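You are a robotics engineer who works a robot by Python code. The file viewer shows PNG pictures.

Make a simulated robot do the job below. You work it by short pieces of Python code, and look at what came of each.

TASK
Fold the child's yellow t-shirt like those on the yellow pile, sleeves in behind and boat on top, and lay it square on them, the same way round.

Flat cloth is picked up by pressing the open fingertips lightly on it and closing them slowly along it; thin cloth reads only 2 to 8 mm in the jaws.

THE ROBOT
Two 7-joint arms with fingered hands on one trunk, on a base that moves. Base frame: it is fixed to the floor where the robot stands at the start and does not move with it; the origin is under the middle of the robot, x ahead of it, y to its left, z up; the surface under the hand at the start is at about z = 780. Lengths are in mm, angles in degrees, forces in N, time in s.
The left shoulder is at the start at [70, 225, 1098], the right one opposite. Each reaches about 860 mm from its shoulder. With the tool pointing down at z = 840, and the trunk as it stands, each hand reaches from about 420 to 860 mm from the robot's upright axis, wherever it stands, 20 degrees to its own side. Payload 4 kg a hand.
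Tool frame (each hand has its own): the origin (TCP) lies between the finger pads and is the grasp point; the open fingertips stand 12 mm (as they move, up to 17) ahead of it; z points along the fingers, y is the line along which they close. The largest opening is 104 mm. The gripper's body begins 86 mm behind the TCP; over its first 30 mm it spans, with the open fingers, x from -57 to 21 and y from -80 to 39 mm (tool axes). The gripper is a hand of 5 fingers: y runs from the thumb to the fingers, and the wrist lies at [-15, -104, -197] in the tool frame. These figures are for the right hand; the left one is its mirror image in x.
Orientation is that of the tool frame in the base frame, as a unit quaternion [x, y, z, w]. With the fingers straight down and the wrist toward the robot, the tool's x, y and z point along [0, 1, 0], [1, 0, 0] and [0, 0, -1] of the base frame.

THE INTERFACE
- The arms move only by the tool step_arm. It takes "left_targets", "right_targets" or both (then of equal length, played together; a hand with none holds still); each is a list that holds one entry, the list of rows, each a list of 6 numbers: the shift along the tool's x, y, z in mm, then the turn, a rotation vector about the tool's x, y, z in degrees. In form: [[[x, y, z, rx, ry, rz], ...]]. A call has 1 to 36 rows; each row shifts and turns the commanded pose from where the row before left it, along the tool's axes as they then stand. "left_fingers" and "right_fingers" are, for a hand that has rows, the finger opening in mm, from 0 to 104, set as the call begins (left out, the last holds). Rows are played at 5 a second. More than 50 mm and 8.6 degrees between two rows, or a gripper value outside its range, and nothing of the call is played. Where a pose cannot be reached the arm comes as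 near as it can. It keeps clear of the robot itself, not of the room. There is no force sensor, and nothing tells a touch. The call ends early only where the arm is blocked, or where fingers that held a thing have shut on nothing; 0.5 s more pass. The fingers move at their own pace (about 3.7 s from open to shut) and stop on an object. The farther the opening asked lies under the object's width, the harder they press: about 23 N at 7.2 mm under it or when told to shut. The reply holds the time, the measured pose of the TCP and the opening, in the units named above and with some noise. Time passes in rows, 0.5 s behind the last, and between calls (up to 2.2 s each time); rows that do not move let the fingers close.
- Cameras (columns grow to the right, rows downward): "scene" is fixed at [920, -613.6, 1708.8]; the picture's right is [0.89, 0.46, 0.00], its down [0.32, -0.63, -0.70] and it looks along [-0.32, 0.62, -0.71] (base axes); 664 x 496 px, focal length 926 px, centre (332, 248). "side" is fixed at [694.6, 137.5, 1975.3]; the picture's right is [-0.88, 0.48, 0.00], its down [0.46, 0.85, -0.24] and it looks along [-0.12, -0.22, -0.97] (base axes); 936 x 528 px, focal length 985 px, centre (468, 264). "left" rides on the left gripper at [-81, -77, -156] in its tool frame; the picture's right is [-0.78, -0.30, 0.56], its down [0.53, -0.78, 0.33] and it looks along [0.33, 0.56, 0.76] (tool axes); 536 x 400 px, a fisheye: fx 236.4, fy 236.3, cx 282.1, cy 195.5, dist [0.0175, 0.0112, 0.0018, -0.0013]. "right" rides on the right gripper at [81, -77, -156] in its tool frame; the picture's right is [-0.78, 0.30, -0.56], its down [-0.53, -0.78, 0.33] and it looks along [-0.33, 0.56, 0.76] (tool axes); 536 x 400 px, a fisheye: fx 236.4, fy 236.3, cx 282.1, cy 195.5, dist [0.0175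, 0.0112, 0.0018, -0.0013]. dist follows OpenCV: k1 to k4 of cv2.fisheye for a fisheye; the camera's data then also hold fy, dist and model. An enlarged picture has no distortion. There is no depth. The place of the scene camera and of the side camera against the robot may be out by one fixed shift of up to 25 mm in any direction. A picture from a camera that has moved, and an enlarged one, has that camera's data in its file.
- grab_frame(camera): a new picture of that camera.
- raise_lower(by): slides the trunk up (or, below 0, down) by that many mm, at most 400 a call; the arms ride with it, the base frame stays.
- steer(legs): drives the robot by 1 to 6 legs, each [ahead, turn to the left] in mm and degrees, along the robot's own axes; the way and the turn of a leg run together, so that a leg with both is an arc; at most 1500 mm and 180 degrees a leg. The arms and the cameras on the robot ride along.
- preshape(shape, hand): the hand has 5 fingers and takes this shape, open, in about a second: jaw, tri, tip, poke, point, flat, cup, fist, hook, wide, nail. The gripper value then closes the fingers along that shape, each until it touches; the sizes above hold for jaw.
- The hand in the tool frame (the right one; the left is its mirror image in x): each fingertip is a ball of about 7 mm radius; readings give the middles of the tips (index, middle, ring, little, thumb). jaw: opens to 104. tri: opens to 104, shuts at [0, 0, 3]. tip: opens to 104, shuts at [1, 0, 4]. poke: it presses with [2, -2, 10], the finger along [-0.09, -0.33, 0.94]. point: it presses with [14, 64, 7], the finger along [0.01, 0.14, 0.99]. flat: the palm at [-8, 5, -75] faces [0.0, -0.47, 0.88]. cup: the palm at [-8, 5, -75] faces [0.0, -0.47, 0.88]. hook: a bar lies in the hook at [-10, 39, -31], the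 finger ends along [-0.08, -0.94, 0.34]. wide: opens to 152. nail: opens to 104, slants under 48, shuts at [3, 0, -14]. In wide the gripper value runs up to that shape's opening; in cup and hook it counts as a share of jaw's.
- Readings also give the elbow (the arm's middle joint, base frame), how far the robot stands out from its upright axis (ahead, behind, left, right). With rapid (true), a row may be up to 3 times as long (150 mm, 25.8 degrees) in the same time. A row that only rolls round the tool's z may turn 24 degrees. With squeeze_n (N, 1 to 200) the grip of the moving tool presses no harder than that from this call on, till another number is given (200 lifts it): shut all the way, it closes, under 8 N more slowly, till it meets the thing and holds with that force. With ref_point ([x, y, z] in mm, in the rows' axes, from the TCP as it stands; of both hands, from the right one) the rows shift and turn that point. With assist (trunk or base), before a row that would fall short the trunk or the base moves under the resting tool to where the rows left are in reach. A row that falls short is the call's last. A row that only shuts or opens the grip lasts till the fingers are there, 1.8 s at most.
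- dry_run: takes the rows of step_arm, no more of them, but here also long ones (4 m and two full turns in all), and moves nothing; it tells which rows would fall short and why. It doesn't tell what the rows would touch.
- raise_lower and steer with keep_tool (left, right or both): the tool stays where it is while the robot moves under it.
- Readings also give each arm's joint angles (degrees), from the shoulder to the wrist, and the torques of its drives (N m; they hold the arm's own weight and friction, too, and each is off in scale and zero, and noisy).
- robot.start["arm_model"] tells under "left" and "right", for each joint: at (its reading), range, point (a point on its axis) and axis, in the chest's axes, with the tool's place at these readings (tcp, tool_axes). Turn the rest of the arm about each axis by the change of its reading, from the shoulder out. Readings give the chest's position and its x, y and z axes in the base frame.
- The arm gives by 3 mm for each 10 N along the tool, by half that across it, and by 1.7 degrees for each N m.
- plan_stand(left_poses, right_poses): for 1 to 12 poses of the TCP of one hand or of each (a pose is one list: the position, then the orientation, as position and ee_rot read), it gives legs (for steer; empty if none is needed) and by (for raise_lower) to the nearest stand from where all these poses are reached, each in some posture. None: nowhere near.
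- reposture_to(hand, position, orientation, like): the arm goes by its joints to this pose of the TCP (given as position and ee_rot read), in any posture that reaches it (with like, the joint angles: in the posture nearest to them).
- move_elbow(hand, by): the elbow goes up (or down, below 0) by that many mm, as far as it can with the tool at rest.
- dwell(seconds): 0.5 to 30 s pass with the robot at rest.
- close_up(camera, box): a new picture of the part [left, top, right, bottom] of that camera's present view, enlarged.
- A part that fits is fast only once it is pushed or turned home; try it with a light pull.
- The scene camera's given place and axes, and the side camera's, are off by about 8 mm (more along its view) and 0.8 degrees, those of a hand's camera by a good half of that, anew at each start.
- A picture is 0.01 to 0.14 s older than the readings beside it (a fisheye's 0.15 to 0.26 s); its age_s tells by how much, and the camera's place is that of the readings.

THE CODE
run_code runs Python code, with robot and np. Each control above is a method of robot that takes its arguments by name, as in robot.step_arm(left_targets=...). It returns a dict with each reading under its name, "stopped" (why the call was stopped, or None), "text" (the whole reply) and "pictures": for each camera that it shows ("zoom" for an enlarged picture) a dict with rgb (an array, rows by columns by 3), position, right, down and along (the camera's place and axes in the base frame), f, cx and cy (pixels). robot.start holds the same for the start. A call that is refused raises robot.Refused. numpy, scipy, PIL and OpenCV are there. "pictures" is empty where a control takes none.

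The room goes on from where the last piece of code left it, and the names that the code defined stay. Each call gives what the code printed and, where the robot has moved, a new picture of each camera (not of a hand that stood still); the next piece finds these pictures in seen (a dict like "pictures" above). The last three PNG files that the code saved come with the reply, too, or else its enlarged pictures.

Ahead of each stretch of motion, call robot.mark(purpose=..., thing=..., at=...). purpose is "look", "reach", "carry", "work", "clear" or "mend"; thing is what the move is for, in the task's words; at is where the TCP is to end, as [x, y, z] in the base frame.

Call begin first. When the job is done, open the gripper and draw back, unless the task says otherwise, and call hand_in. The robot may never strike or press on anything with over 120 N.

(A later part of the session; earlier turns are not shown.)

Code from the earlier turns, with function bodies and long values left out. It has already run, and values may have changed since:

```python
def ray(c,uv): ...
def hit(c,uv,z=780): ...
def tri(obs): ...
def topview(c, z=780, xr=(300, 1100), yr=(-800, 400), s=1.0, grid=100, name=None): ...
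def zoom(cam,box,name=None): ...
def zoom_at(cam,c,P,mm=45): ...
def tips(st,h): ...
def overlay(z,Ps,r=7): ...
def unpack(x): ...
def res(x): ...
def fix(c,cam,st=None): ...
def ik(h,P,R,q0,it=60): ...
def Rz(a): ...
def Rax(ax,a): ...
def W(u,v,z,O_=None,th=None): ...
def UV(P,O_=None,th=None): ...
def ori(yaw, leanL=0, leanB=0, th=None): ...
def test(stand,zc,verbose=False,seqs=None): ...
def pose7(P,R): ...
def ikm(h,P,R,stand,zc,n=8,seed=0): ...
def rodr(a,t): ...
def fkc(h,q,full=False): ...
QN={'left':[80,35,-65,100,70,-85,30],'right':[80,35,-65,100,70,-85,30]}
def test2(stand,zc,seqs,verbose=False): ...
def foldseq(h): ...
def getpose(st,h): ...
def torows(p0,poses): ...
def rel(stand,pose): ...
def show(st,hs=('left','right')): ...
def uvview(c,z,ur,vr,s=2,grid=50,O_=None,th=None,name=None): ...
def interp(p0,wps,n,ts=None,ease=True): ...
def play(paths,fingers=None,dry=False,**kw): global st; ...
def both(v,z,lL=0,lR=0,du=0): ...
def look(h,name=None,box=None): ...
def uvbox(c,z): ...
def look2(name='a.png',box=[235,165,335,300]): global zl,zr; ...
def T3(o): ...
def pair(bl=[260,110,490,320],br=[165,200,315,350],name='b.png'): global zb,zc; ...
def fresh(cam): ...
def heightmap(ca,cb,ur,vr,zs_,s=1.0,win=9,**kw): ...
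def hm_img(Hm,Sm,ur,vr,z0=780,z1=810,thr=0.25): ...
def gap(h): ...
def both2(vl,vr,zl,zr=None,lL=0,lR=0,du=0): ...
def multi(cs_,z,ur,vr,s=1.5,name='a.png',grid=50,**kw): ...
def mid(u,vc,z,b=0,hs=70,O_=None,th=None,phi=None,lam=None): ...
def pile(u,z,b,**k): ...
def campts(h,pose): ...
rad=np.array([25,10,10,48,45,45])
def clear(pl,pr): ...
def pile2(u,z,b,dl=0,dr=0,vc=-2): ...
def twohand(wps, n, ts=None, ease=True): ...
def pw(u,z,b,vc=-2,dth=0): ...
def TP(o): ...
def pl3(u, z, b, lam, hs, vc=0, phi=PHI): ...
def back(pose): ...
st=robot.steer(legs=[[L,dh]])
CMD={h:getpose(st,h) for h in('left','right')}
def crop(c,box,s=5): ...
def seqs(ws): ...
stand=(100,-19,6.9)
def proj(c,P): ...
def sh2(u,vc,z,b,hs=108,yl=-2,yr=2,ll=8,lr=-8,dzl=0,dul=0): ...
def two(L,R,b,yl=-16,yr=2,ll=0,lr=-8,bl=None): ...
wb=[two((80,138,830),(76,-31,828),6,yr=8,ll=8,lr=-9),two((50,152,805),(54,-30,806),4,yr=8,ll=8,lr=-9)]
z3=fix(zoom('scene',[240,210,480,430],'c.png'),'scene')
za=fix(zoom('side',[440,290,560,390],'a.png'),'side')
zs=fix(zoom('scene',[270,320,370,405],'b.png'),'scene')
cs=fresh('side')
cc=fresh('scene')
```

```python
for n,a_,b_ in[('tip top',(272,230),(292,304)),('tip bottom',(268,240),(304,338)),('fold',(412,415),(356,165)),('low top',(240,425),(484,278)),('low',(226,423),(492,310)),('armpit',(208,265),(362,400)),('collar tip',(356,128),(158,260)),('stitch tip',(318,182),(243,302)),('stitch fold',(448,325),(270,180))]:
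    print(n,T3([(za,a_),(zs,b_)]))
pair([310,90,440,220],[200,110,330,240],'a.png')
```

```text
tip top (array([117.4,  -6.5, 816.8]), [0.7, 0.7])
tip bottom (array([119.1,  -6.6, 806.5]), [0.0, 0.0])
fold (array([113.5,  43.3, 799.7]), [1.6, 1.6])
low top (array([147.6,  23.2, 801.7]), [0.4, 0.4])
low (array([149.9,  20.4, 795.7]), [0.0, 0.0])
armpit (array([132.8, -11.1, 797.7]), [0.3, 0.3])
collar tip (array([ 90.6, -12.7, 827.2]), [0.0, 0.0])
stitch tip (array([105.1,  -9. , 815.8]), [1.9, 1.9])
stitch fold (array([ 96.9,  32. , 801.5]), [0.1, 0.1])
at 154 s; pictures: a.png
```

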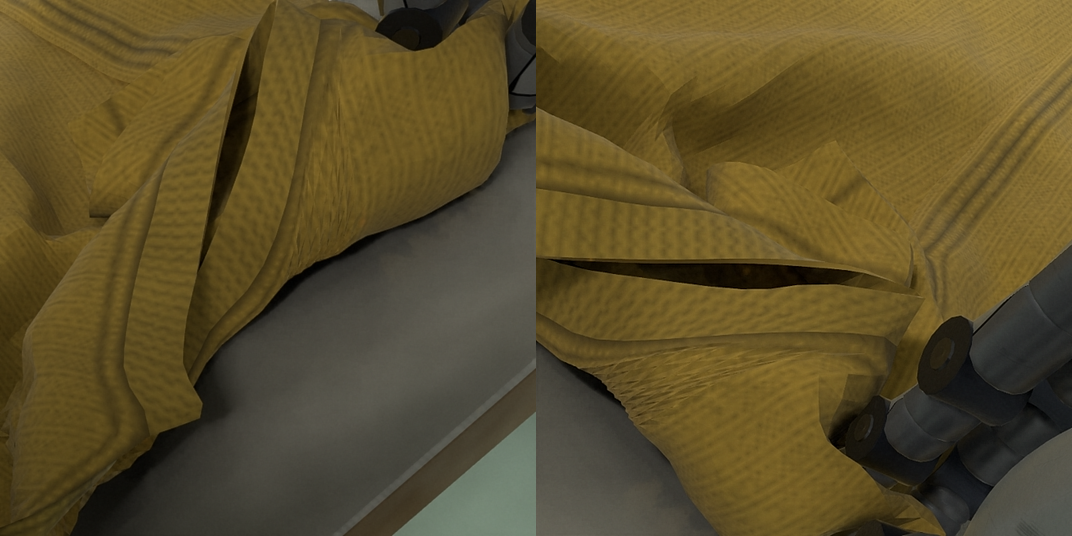

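```python
w=[two((47,153,809),(50,-31,810),4,yr=8,ll=8,lr=-9),two((46,154,830),(47,-33,835),4,yr=8,ll=8,lr=-9),two((90,152,885),(85,-42,890),4,yr=5,ll=8,lr=-9),two((310,140,880),(280,-70,880),3,yl=-14,yr=0,ll=8,lr=-8),two((400,130,840),(362,-78,840),2,yl=-14,yr=-4,ll=8,lr=-8)]
print([round(clear(x['left'],x['right'])) for x in w]); print(test2(stand,1095,seqs(w+[two((400,130,792),(362,-78,795),2,yl=-14,yr=-4,ll=8,lr=-8)])))
paths={h:[CMD[h]]*3+interp(CMD[h],[x[h] for x in w],21,ts=[0,1.5,3.5,7,15.5,21]) for h in('left','right')}
r=play(paths,dry=True)
```

```text
[52, 55, 57, 58, 51]
{'left': [7, 5, 11, 48, 32, 30], 'right': [5, 2, 7, 46, 51, 50]}
every row is in reach
left fingertips at the last pose, as now bent (base frame): [[862.0, 108.0, 837.0], [862.0, 125.0, 835.0], [860.0, 144.0, 837.0], [863.0, 160.0, 847.0], [852.0, 116.0, 836.0]]
right fingertips at the last pose, as now bent (base frame): [[849.0, -86.0, 836.0], [847.0, -105.0, 833.0], [846.0, -121.0, 835.0], [850.0, -138.0, 845.0], [835.0, -94.0, 836.0]]
at 154 s; pictures: scene, side
```

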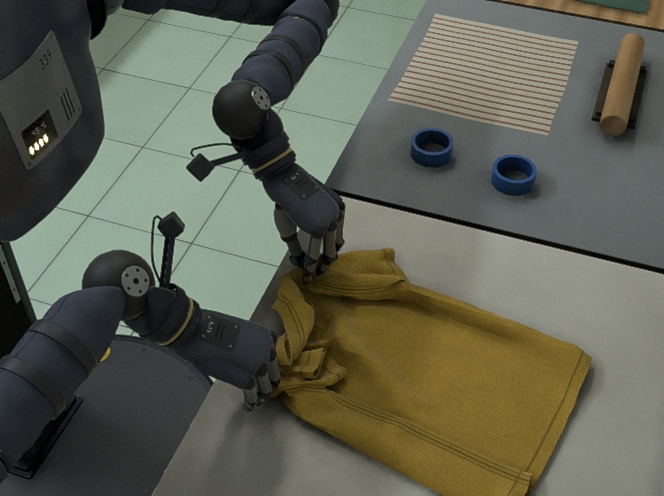

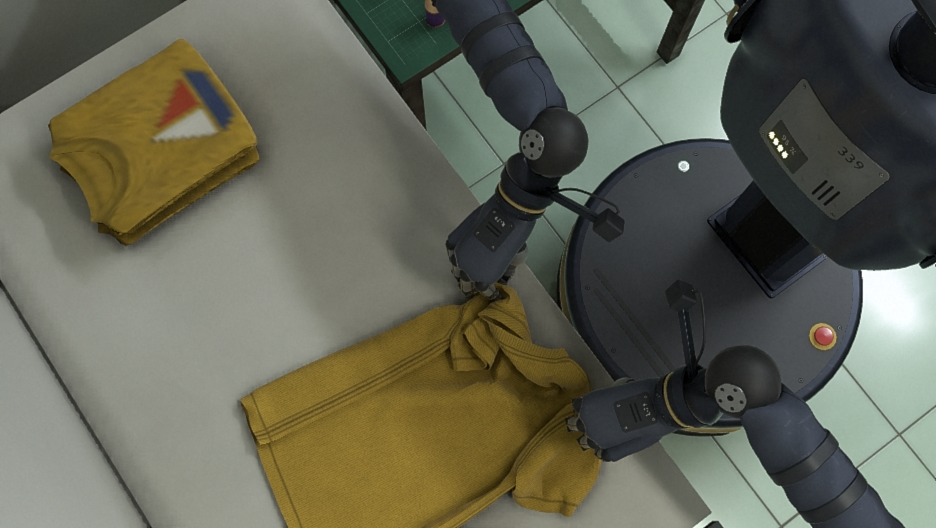

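```python
robot.mark(purpose='mend',thing="child's yellow t-shirt",at=[float(x) for x in W(47,183,806)])
w0=[two((48,168,815),(53,-31,812),4,yl=-10,yr=5,ll=8,lr=-9),two((47,183,806),(52,-32,808),4,yl=-6,yr=2,ll=8,lr=-9)]
play({h:interp(CMD[h],[x[h] for x in w0],4) for h in('left','right')})
z3=fix(zoom('scene',[240,210,480,430],'c.png'),'scene')
print(gap('left'),gap('right'))
```

```text
t 155.3 stopped None chest [100.3, -19.2, 1094.8]
left uvz [ 46.4 182.1 806.6] err [-0.6 -0.9  0.6] rot [-0.2  0.  -0.1] w 0.0 elbow [305.0, 464.0, 956.0] 
   tips z [795.9 793.2 795.8 805.8 794.8] tq [13.4, 2.84, 4.81, 2.16, -1.08, 0.28, -0.03]
right uvz [ 51.8 -32.  807.7] err [-0.2  0.  -0.3] rot [ 0.2  0.3 -0.1] w 0.0 elbow [406.0, -459.0, 972.0] 
   tips z [796.9 793.7 796.3 806.2 796.8] tq [9.27, 3.24, 6.84, 2.48, -0.69, 0.58, 0.22]
["left joints allow a turn about the tool's z of: [260.0, -80.0]", "right joints allow a turn about the tool's z of: [80.0, -260.0]"]
[12.7 12.9] [16.4 17.6]
at 155 s; pictures: scene, right, left, side, c.png
```

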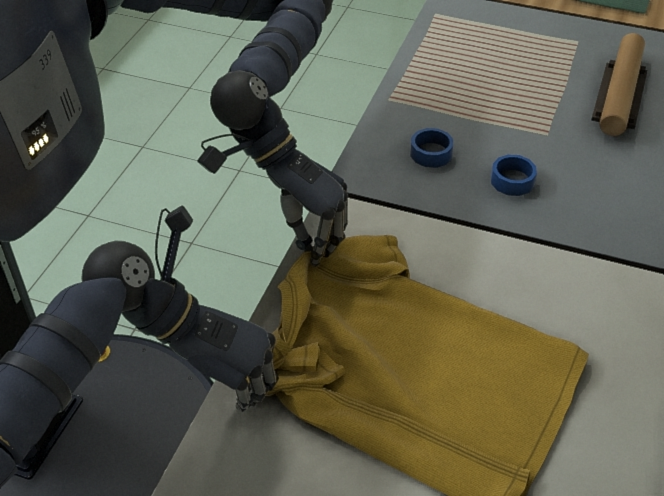

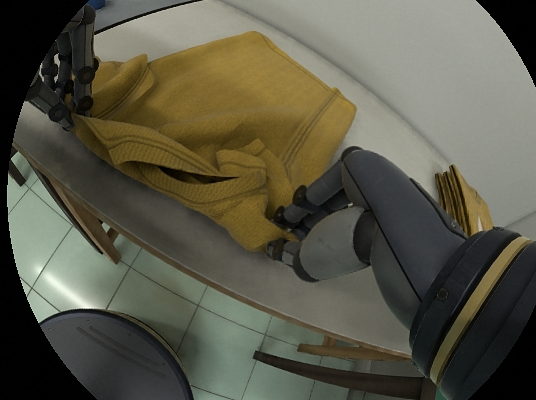

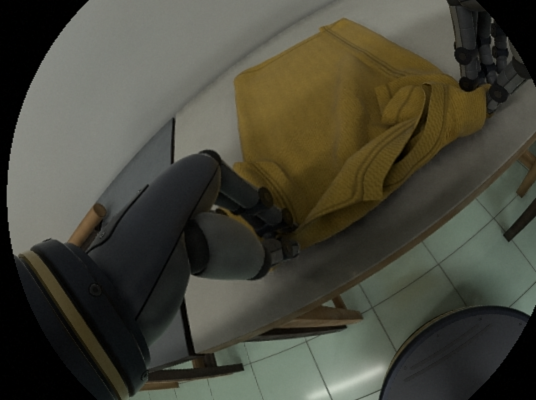

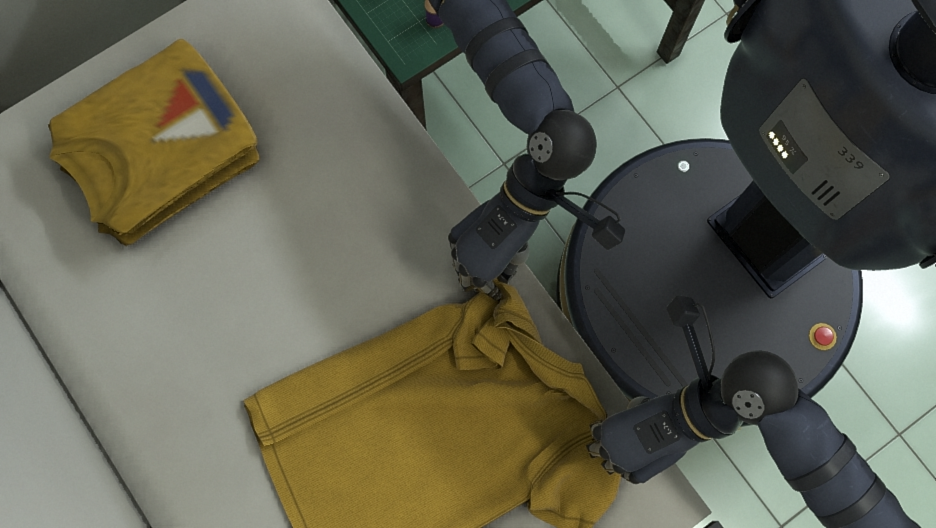

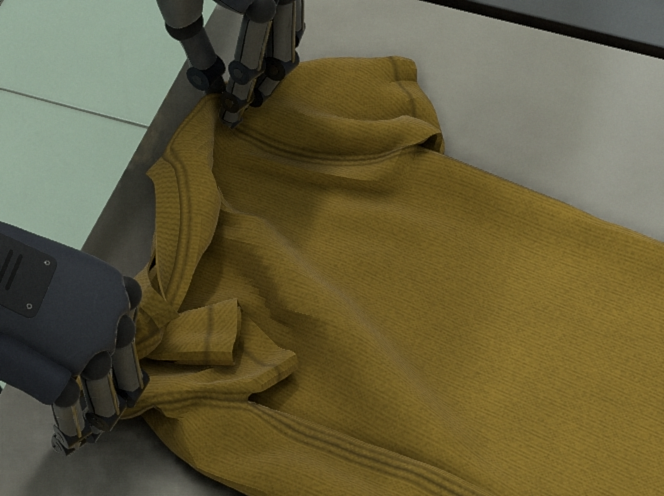

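```python
w=[two((44,183,809),(48,-33,811),4,yl=-6,yr=2,ll=8,lr=-9),two((44,183,830),(45,-35,835),4,yl=-6,yr=2,ll=8,lr=-9),two((90,175,885),(85,-44,890),4,yl=-8,yr=2,ll=8,lr=-9),two((305,145,880),(280,-68,880),3,yl=-12,yr=0,ll=8,lr=-8),two((394,132,840),(360,-74,840),2,yl=-13,yr=-3,ll=8,lr=-8)]
paths={h:[CMD[h]]*3+interp(CMD[h],[x[h] for x in w],21,ts=[0,1.5,3.5,7,15.5,21]) for h in('left','right')}
robot.mark(purpose='mend',thing="child's yellow t-shirt",at=[float(x) for x in w[-1]['left'][0]])
play(paths,46)
z3=fix(zoom('scene',[240,210,480,430],'c.png'),'scene'); z1=fix(zoom('side',[400,280,640,528],'b.png'),'side')
cl=fresh('left'); cr=fresh('right')
multi([cl,cr],787,(230,460),(-130,200),s=2.2,name='a.png',grid=50)
```

```text
t 161.5 stopped None chest [100.3, -19.1, 1094.3]
left uvz [393.5 131.  840.6] err [-0.5 -1.   0.6] rot [-0.  -0.1  0.1] w 46.0 elbow [453.0, 291.0, 1015.0] 
   tips z [831.5 829.8 832.  842.1 828.7] tq [28.63, -0.33, 4.99, 2.06, -0.06, 0.73, -0.02]
right uvz [360.4 -74.  839.5] err [ 0.4  0.  -0.5] rot [-0.1  0.2 -0. ] w 45.4 elbow [499.0, -339.9, 1012.0] 
   tips z [830.8 827.7 829.7 839.1 828. ] tq [17.43, 2.1, 8.12, 1.91, -0.47, 0.92, 0.29]
["left joints allow a turn about the tool's z of: [30.0, -50.0]", "right joints allow a turn about the tool's z of: [80.0, -70.0]"]
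at 162 s; pictures: scene, right, left, side, c.png, b.png, a.png
```

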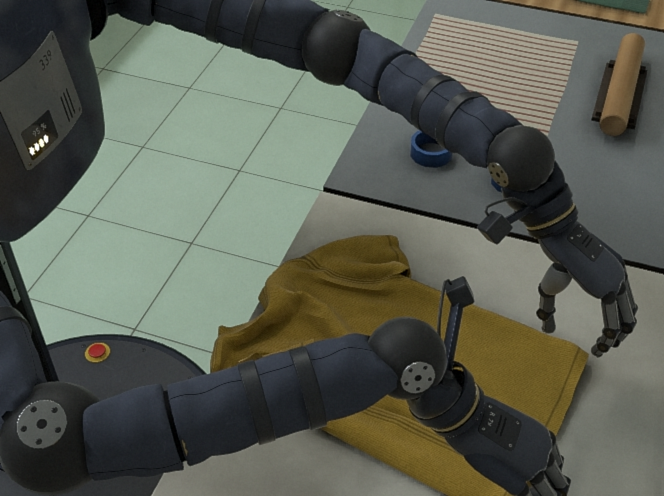

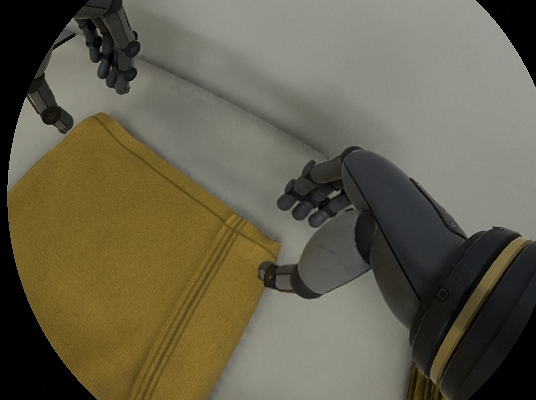

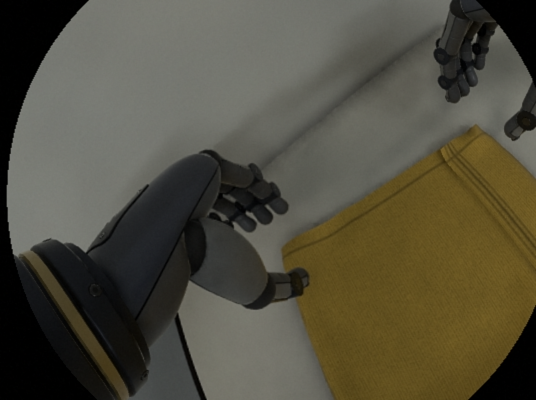

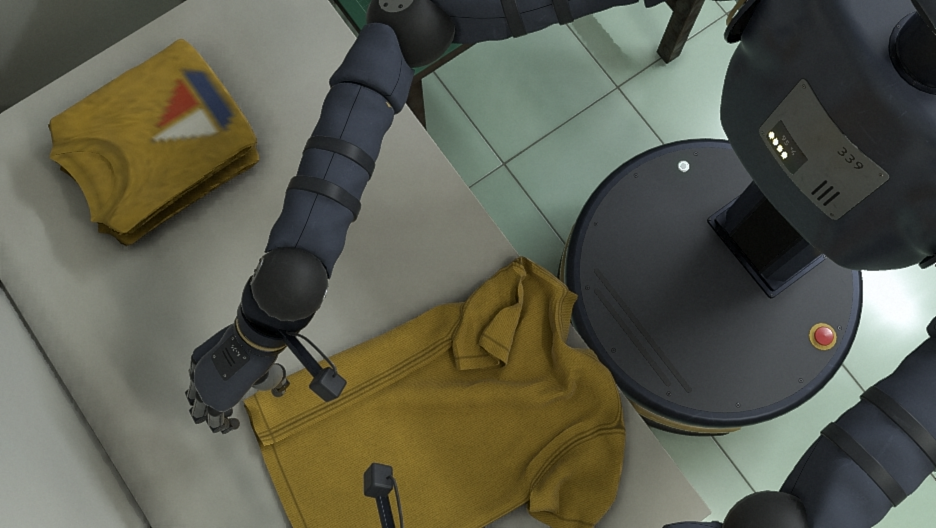

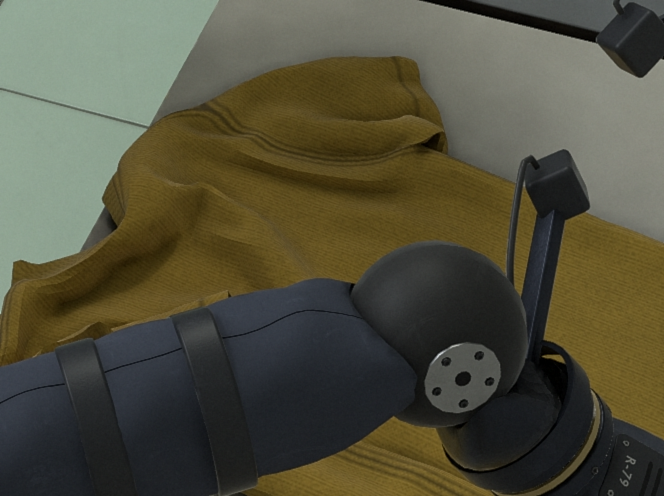

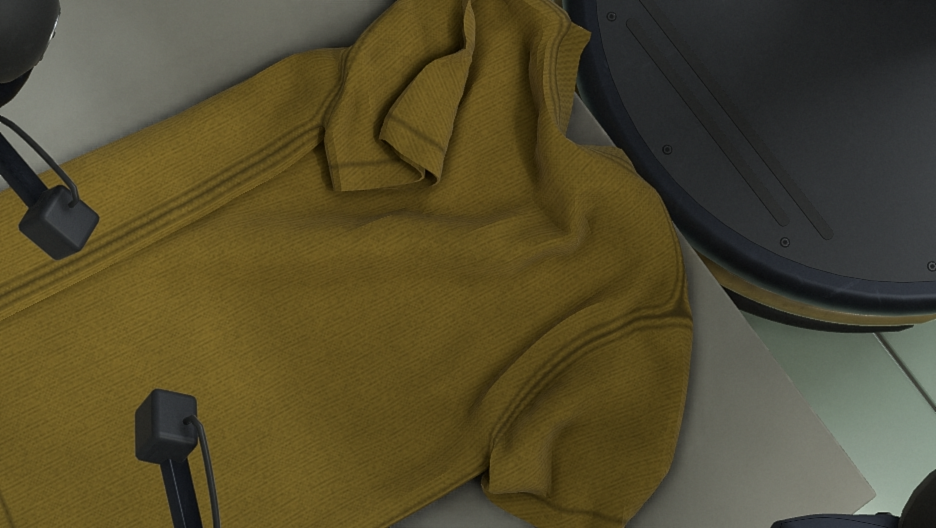

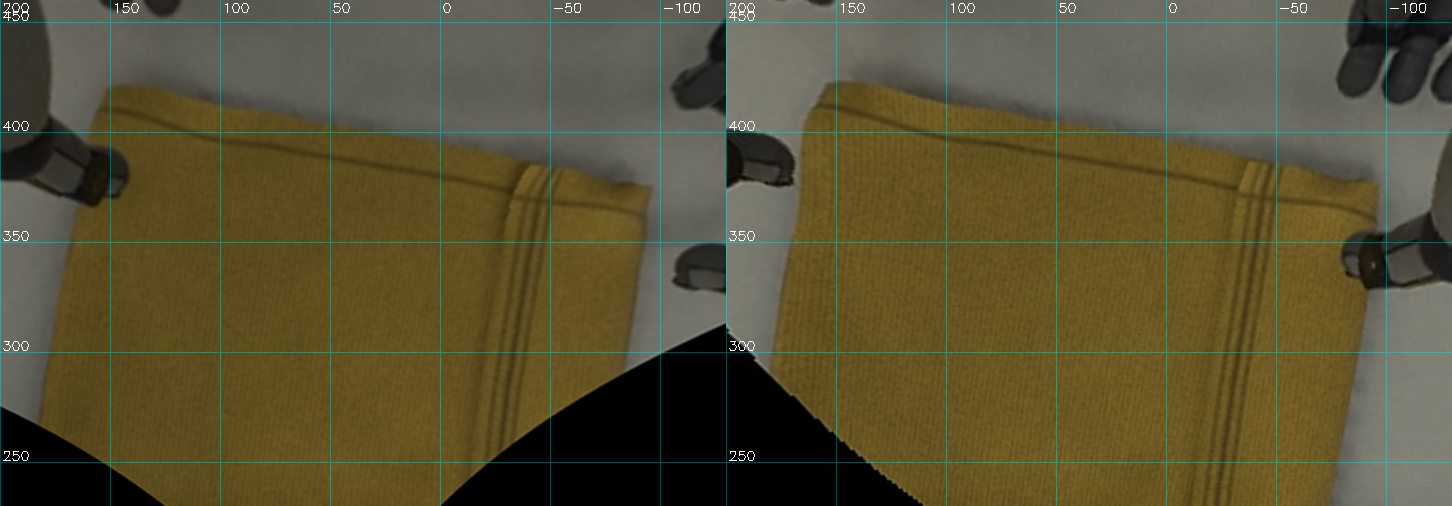

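```python
g=two((397,134,792.8),(357,-70,795),1,yl=-13,yr=-4,ll=7,lr=-7)
robot.mark(purpose='mend',thing="child's yellow t-shirt",at=[float(x) for x in g['left'][0]])
w=[two((397,134,815),(357,-70,817),1,yl=-13,yr=-4,ll=7,lr=-7),g]
play({h:interp(CMD[h],[x[h] for x in w],6) for h in('left','right')})
play({h:[CMD[h]]*10 for h in('left','right')},0)
print(gap('left'),gap('right'))
pair([200,130,360,290],[205,130,365,290],'b.png')
```

```text
t 163.9 stopped None chest [99.8, -19.2, 1095.3]
left uvz [396.5 132.5 794.5] err [-0.5 -1.5  1.7] rot [-0.1 -0.   0.2] w 46.2 elbow [453.0, 273.0, 1003.0] 
   tips z [784.7 783.3 785.7 796.1 783.2] tq [25.95, 0.35, 3.53, 1.81, -0.34, 0.45, -0.03]
right uvz [357.  -70.3 795.8] err [-0.  -0.3  0.8] rot [ 0.3  0.1 -0.1] w 45.6 elbow [497.0, -329.0, 995.0] 
   tips z [786.1 783.4 785.7 795.4 785.1] tq [16.43, 1.48, 7.13, 1.73, -0.31, 0.69, 0.2]
["left joints allow a turn about the tool's z of: [20.0, -40.0]", "right joints allow a turn about the tool's z of: [70.0, -70.0]"]
t 168.0 stopped None chest [99.4, -19.1, 1095.3]
left uvz [396.4 133.1 794.7] err [-0.6 -0.9  1.9] rot [-0.2  0.1  0.2] w 0.0 elbow [453.0, 273.0, 1003.0] 
   tips z [785.  781.5 783.8 795.2 783.3] tq [25.44, -0.21, 3.54, 1.64, -0.05, 0.38, -0.03]
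right uvz [356.3 -69.9 796.3] err [-0.7  0.1  1.3] rot [ 0.2  0.2 -0.1] w 0.0 elbow [497.0, -330.0, 994.0] 
   tips z [785.2 783.5 784.6 795.5 785.7] tq [16.49, 1.78, 6.91, 1.35, -0.44, 0.66, 0.15]
["left joints allow a turn about the tool's z of: [20.0, -40.0]", "right joints allow a turn about the tool's z of: [70.0, -70.0]"]
[16.8 17.3] [17.  19.5]
at 168 s; pictures: scene, right, left, side, b.png
```

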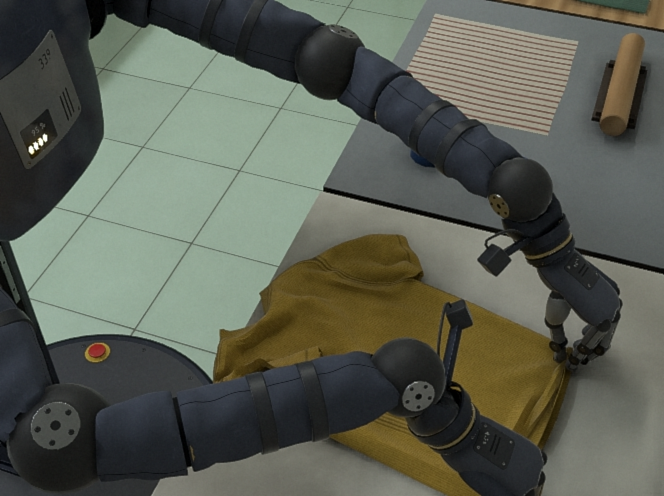

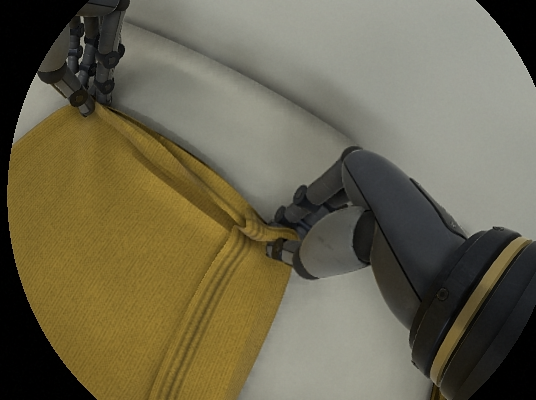

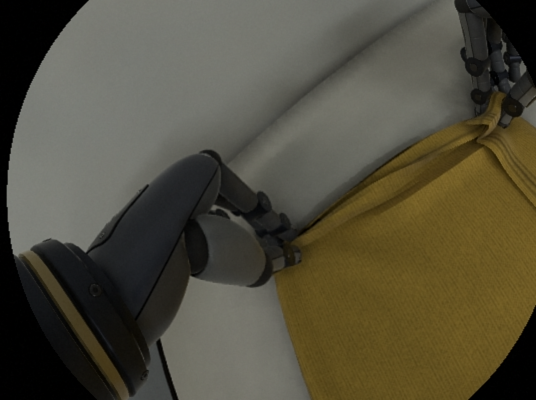

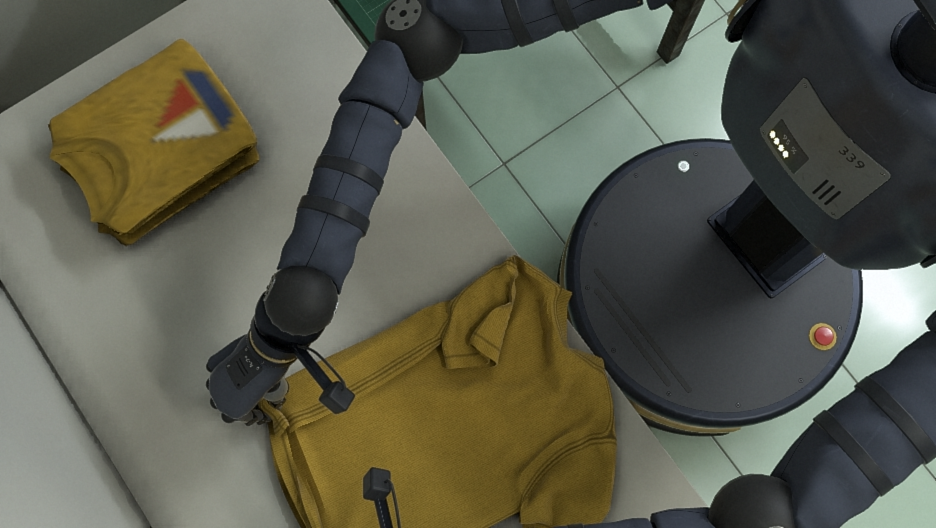

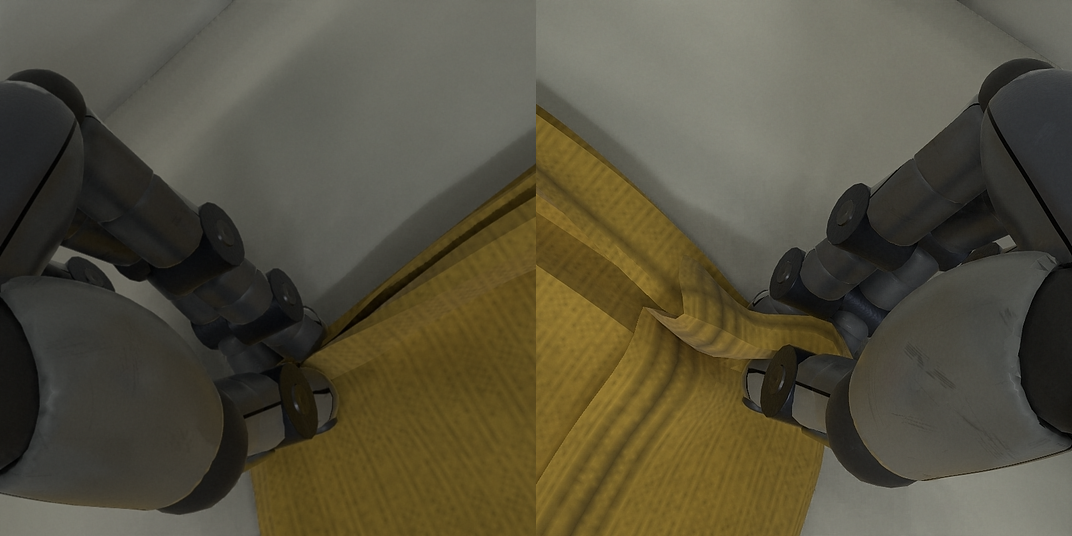

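```python
w=[two((403,135,806),(366,-69,808),4,yl=-13,yr=-3,ll=7,lr=-7),two((430,143,812),(405,-62,812),12,yl=-11,yr=-1,ll=7,lr=-7),two((452,150,808),(438,-57,808),18,yl=-9,yr=2,ll=7,lr=-7)]
print(test2(stand,1095,seqs(w)))
robot.mark(purpose='mend',thing="child's yellow t-shirt",at=[float(x) for x in w[-1]['left'][0]])
play({h:interp(CMD[h],[x[h] for x in w],9) for h in('left','right')})
print(gap('left'),gap('right'))
cs=fresh('side'); cc=fresh('scene')
multi([cs,cc],788,(0,500),(-150,330),s=1.6,name='c.png',grid=50)
```

```text
{'left': [32, 31, 30], 'right': [49, 46, 42]}
t 170.3 stopped None chest [100.2, -19.2, 1095.3]
left uvz [451.7 149.3 808. ] err [-0.3 -0.7  0. ] rot [-0.   0.2  0.2] w 0.0 elbow [451.0, 271.0, 995.0] 
   tips z [799.3 796.  798.8 810.8 793.4] tq [28.81, -0.27, 4.05, 1.75, -0.27, 0.77, -0.03]
right uvz [438.4 -58.  807.9] err [ 0.4 -1.  -0.1] rot [-0.2 -0.1 -0.1] w 0.0 elbow [505.0, -291.0, 987.0] 
   tips z [798.1 795.9 796.8 808.1 794. ] tq [18.67, 1.45, 6.74, 2.11, -0.36, 1.03, 0.24]
["left joints allow a turn about the tool's z of: [0.0, -40.0]", "right joints allow a turn about the tool's z of: [60.0, -10.0]"]
[16.8 17.3] [16.8 19.7]
at 170 s; pictures: scene, right, left, side, c.png
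```

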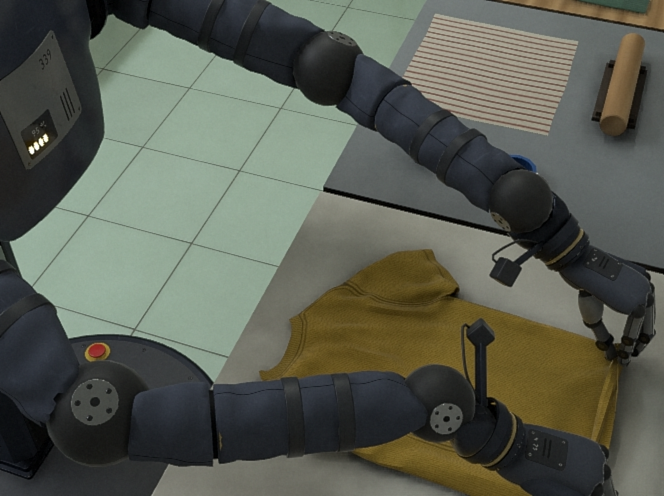

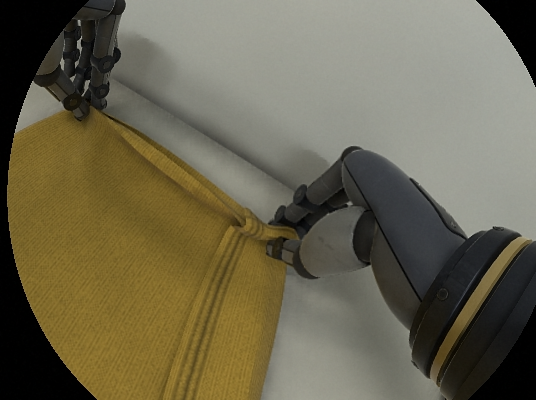

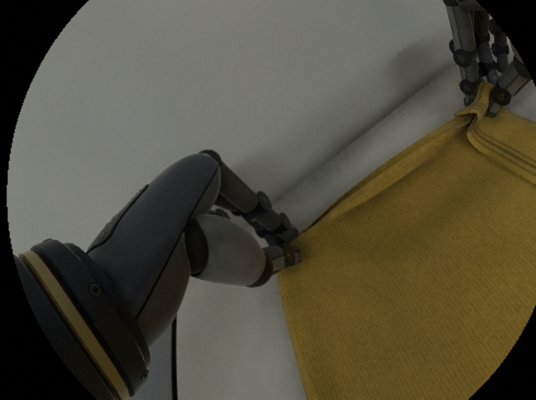

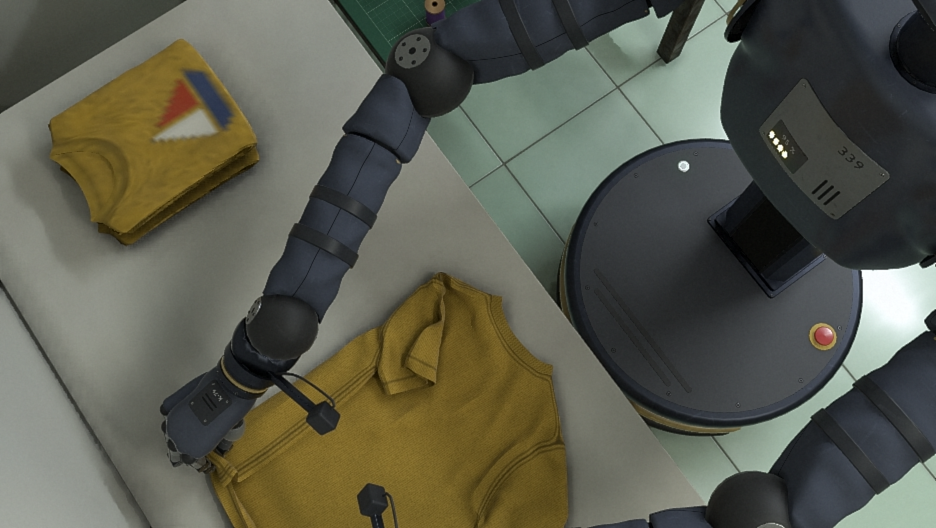

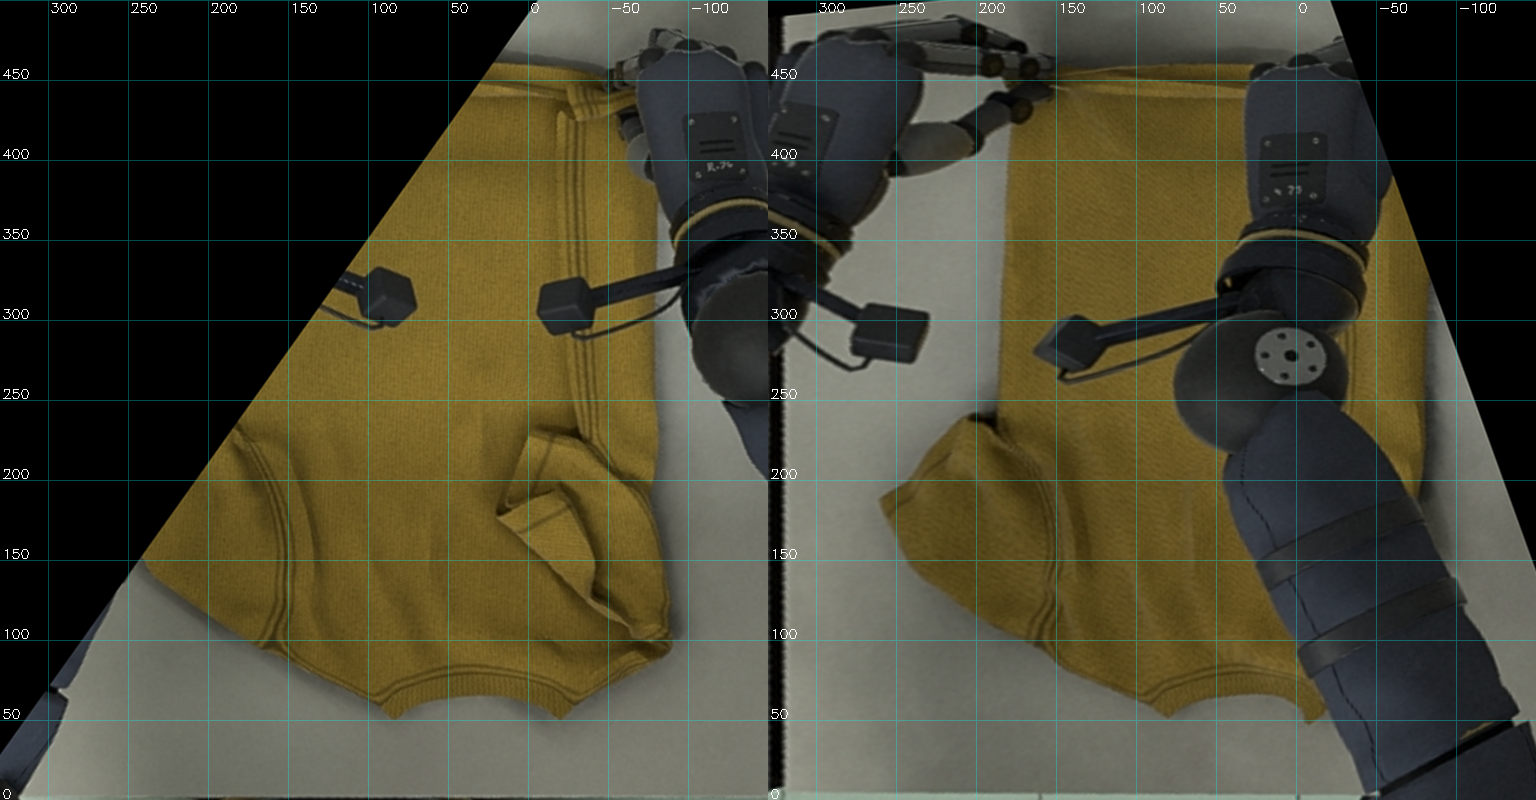

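```python
print(rad, QN)
za=fix(zoom('side',[350,260,530,410],'a.png'),'side')
multi([za],795,(60,260),(-110,90),s=4,name='b.png',grid=25)
zs=fix(zoom('scene',[330,230,490,340],'c.png'),'scene')
```

```text
[25 10 10 48 45 45] {'left': [80, 35, -65, 100, 70, -85, 30], 'right': [80, 35, -65, 100, 70, -85, 30]}
at 170 s; pictures: a.png, b.png, c.png
```

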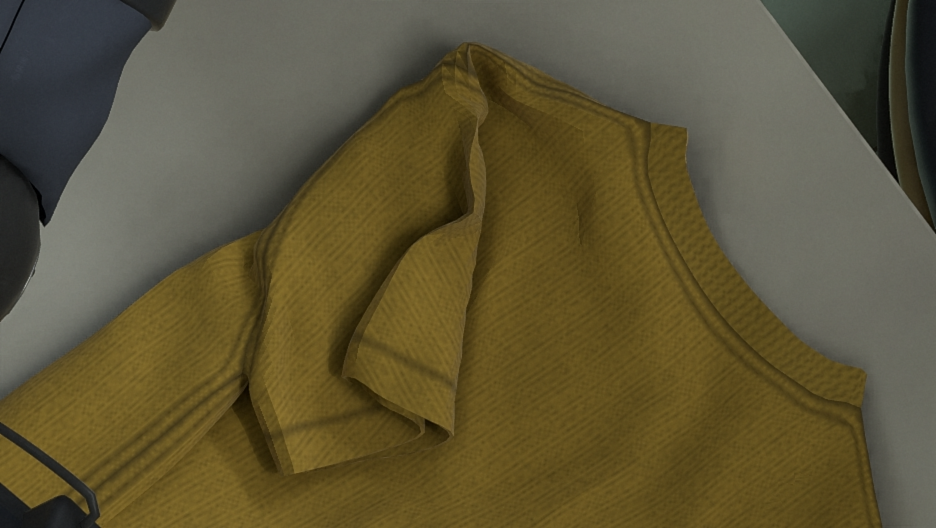

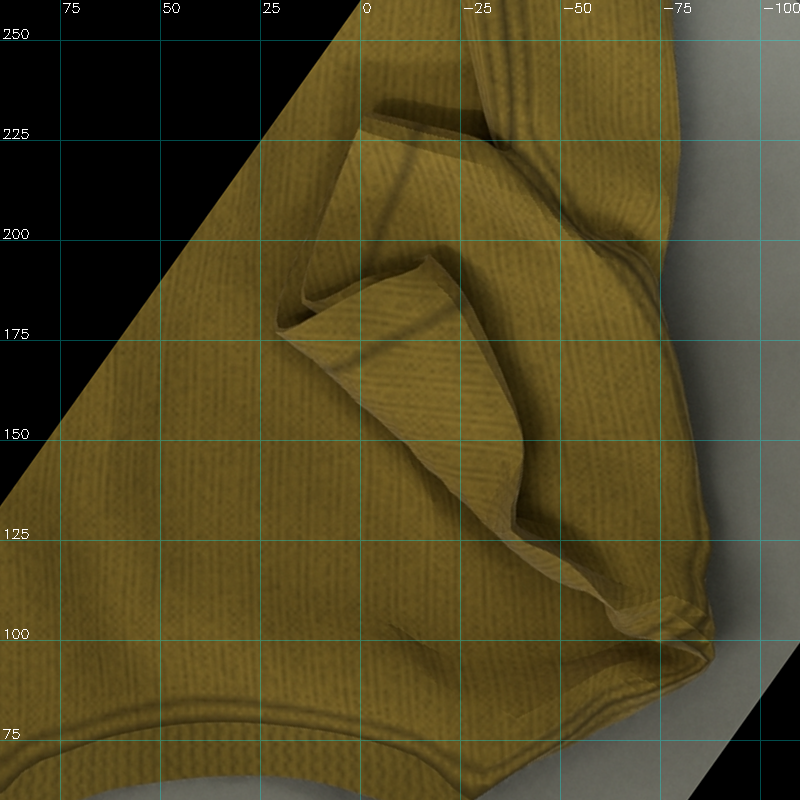

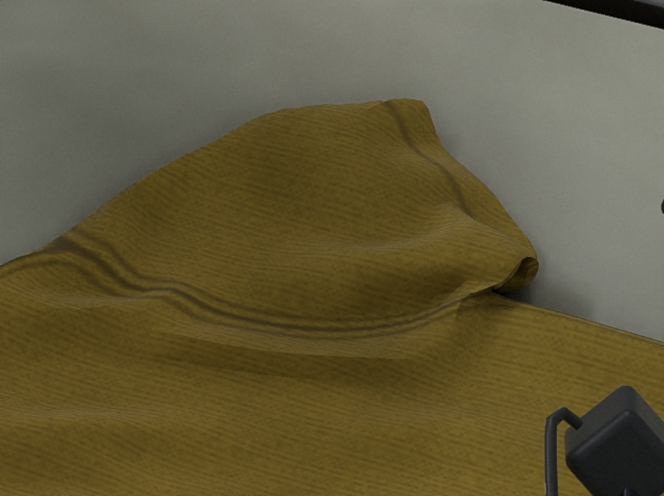

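```python
def bodypts(h,pose,stand,zc_,q0=None):
    B=Rz(stand[2]);T=np.array([stand[0],stand[1],zc_])
    q,e,mg,pts=ik(h,B.T@(pose[0]-T),B.T@pose[1],QN[h] if q0 is None else q0,30)
    pts=pts@B.T+T; P=list(campts(h,pose)); r=list(rad)
    s=1 if h=='right' else -1
    for p_,r_ in[((-s*15,15,-20),35),((-s*15,10,-65),42),((0,-35,-40),20)]: P.append(pose[0]+pose[1]@np.array(p_)); r.append(r_)
    for t in np.linspace(0,1,7): P.append(pts[3]*(1-t)+pts[5]*t); r.append(52-8*t)
    for t in np.linspace(0,1,5)[:-1]: P.append(pts[1]*(1-t)+pts[3]*t); r.append(55)
    return np.array(P),np.array(r,float),(int(round(mg)) if e<3 else -int(round(e))),pts
def armclear(w_,stand,zc_):
    a,ra,ma,pa=bodypts('left',w_['left'],stand,zc_); b,rb,mb,pb=bodypts('right',w_['right'],stand,zc_)
    d=np.linalg.norm(a[:,None]-b[None],axis=2)-ra[:,None]-rb[None]
    T=np.array(stand[:2]); tr=min((np.linalg.norm(a[:-4,:2]-T,axis=1)-ra[:-4]).min(),(np.linalg.norm(b[:-4,:2]-T,axis=1)-rb[:-4]).min())
    return int(d.min()),ma,mb,int(tr)
def Lp(u,v,z,yaw,ll=0,b=0): return (W(u,v,z),ori(yaw,ll,b))
wl=[Lp(449,151,813,-9,7,18),Lp(438,156,845,-11,7,15),Lp(330,165,875,-22,7,8),Lp(200,110,875,-38,6,3),Lp(162,-4,850,-43,4,4),Lp(162,-4,809,-43,4,4),Lp(160,45,840,-43,4,4),Lp(160,90,806,-50,4,4)]
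print([armclear({'left':x,'right':CMD['right']},stand,1095) for x in wl])
# stand for the pair fold
def pf(s,yr,lr0,lr1,br):
    a=np.pi*s
    return {'left':Lp(165,120+135*np.cos(a),793+120*np.sin(a),-90,10-35*s,0),'right':Lp(470,105+62*np.cos(a),793+60*np.sin(a),yr,lr0+(lr1-lr0)*s,br)}
res=[]
for ub in(-300,-260,-220):
  for vb in(30,87,140):
    for hd in(7,20,32):
      P=W(ub,vb,0); sd=(P[0],P[1],hd)
      o=np.array([armclear(pf(s,60,0,-30,0),sd,1080) for s in(0,0.5,1)])
      print(ub,vb,hd,o.min(0))
```

```text
[(43, 31, 42, 406), (59, 34, 42, 418), (110, 51, 42, 429), (77, 41, 42, 414), (58, 40, 42, 381), (76, 40, 42, 381), (74, 39, 42, 371), (105, 39, 42, 371)]
-300 30 7 [ 31  33 -89 343]
-300 30 20 [ 55  15 -29 354]
-300 30 32 [ 88 -36  37 320]
-300 87 7 [ 14  23 -67 359]
-300 87 20 [ 33   5  -5 335]
-300 87 32 [  66 -176   46  319]
-300 140 7 [  7  14 -51 355]
-300 140 20 [  4 -95  16 320]
-300 140 32 [  38 -294   44  318]
-260 30 7 [ 44  29 -48 315]
-260 30 20 [ 93  18  27 315]
-260 30 32 [115   3  52 315]
-260 87 7 [ 22  25 -25 326]
-260 87 20 [ 74   8  38 326]
-260 87 32 [  92 -114   50  318]
-260 140 7 [  2  16  -5 315]
-260 140 20 [ 49 -40  46 315]
-260 140 32 [  55 -237   46  315]
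-220 30 7 [ 91  20  -4 275]
-220 30 20 [118  20  35 275]
-220 30 32 [120   6  53 275]
-220 87 7 [ 73  23  19 287]
-220 87 20 [ 98  10  44 287]
-220 87 32 [ 86 -68  47 287]
-220 140 7 [ 48  16  28 276]
-220 140 20 [ 72  -6  52 276]
-220 140 32 [  55 -193   42  276]
at 170 s; pictures: none, as the robot has not moved
```

```python
wl=[Lp(449,151,813,-9,7,18),Lp(438,156,845,-11,7,15),Lp(330,165,875,-22,7,8),Lp(200,110,875,-38,6,3),Lp(162,-4,852,-43,4,4)]
robot.mark(purpose='mend',thing="right sleeve of the t-shirt",at=[float(x) for x in wl[-1][0]])
play({'left':[CMD['left']]*3+interp(CMD['left'],wl,22,ts=[0,1.5,4.5,10,16.5,22])},66)
za=fix(zoom('side',[350,260,530,410],'a.png'),'side')
zb=fix(zoom('left',[235,180,385,330],'b.png'),'left',st)
print([UV(t).round() for t in tips(st,'left')])
```

```text
t 176.4 stopped None chest [100.3, -19.2, 1095.2]
left uvz [161.5  -4.9 852.1] err [-0.5 -0.9  0.1] rot [0.1 0.  0.1] w 66.4 elbow [435.0, 326.0, 992.0] 
   tips z [845.2 845.1 849.  861.  837.6] tq [20.84, -0.54, 6.8, 1.14, -0.72, 0.63, -0.04]
["left joints allow a turn about the tool's z of: [130.0, -140.0]"]
[array([187., -37., 852.]), array([198., -24., 852.]), array([210., -13., 856.]), array([220.,  -3., 868.]), array([132.,  23., 845.])]
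at 176 s; pictures: scene, left, side, a.png, b.png
```

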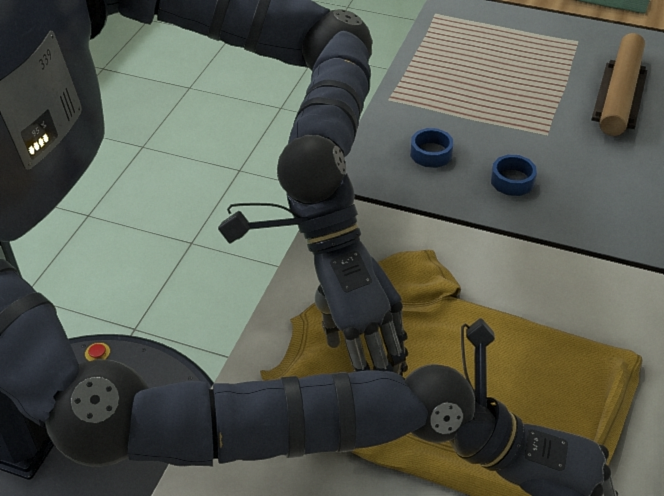

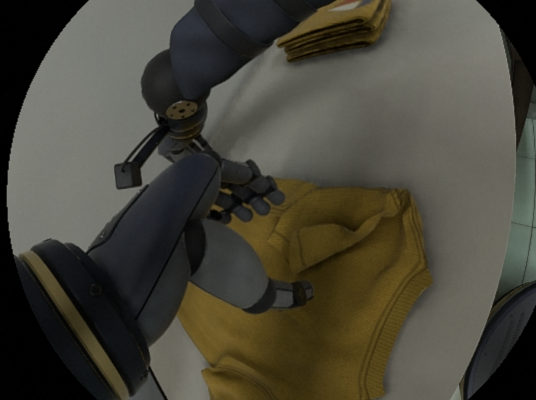

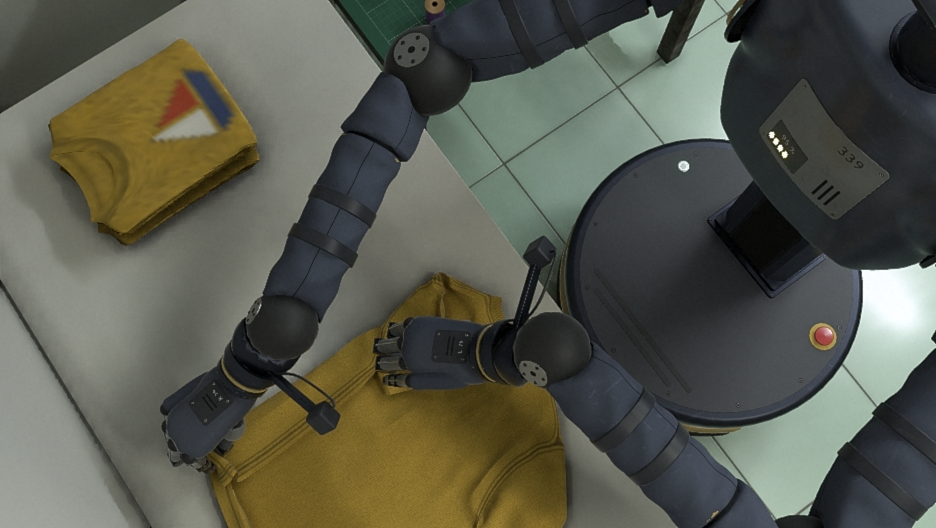

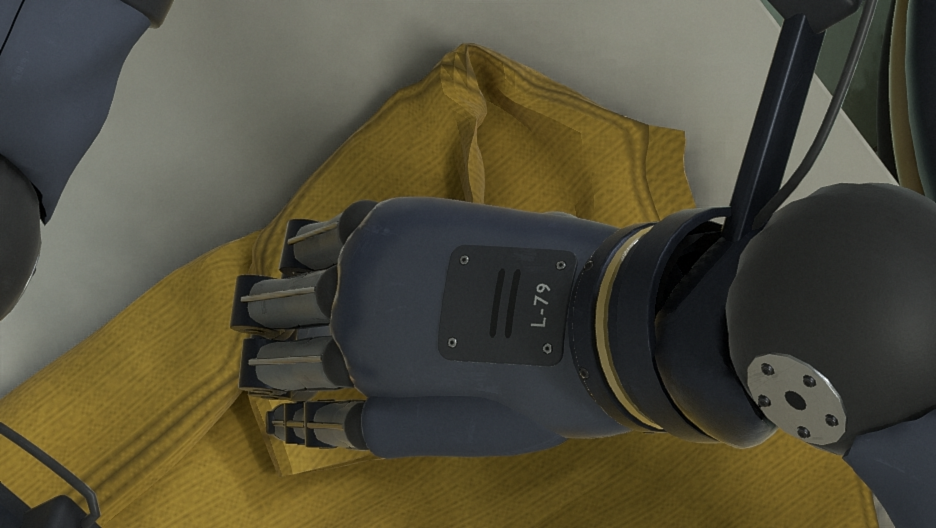

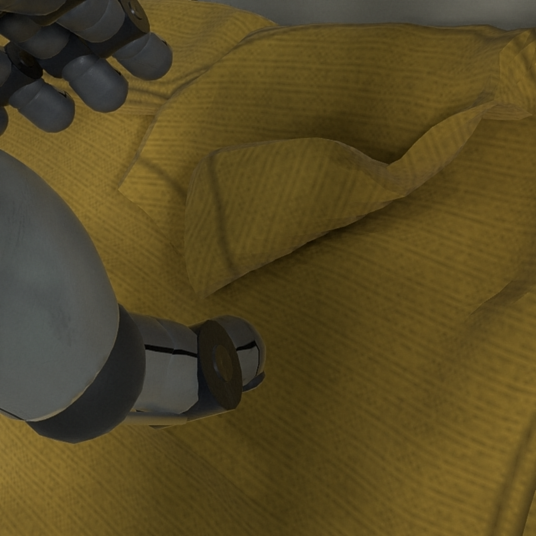

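```python
for n,a_,b_ in[('A',(453,435),(203,298)),('B',(352,372),(196,165)),('st top',(364,336),(215,152)),('st fold',(455,385),(235,277)),('C',(415,243),(330,140)),('D',(470,217),(390,165)),('low',(292,472),(118,190)),('armpit',(250,378),(160,110)),('low stitch',(283,436),(140,157))]:
    print(n,T3([(za,a_),(zb,b_)]))
cl=fresh('left')
multi([cl,cs],790,(40,270),(-110,160),s=2.6,name='b.png',grid=25)
```

```text
A (array([176.8,  21.1, 795.5]), [0.4, 0.4])
B (array([192.9, -15.9, 804.6]), [0.7, 0.7])
st top (array([182.9, -22. , 811. ]), [0.2, 0.2])
st fold (array([166.5,   9.3, 799.7]), [1.6, 1.6])
C (array([150.4, -38.6, 803.6]), [0.5, 0.5])
D (array([130.1, -35.9, 803.6]), [0.2, 0.2])
low (array([228. ,   0.9, 797.7]), [1.1, 1.1])
armpit (array([221.8, -32.5, 800.9]), [1.5, 1.5])
low stitch (array([223.8, -12.1, 798. ]), [0.3, 0.3])
at 176 s; pictures: b.png
```

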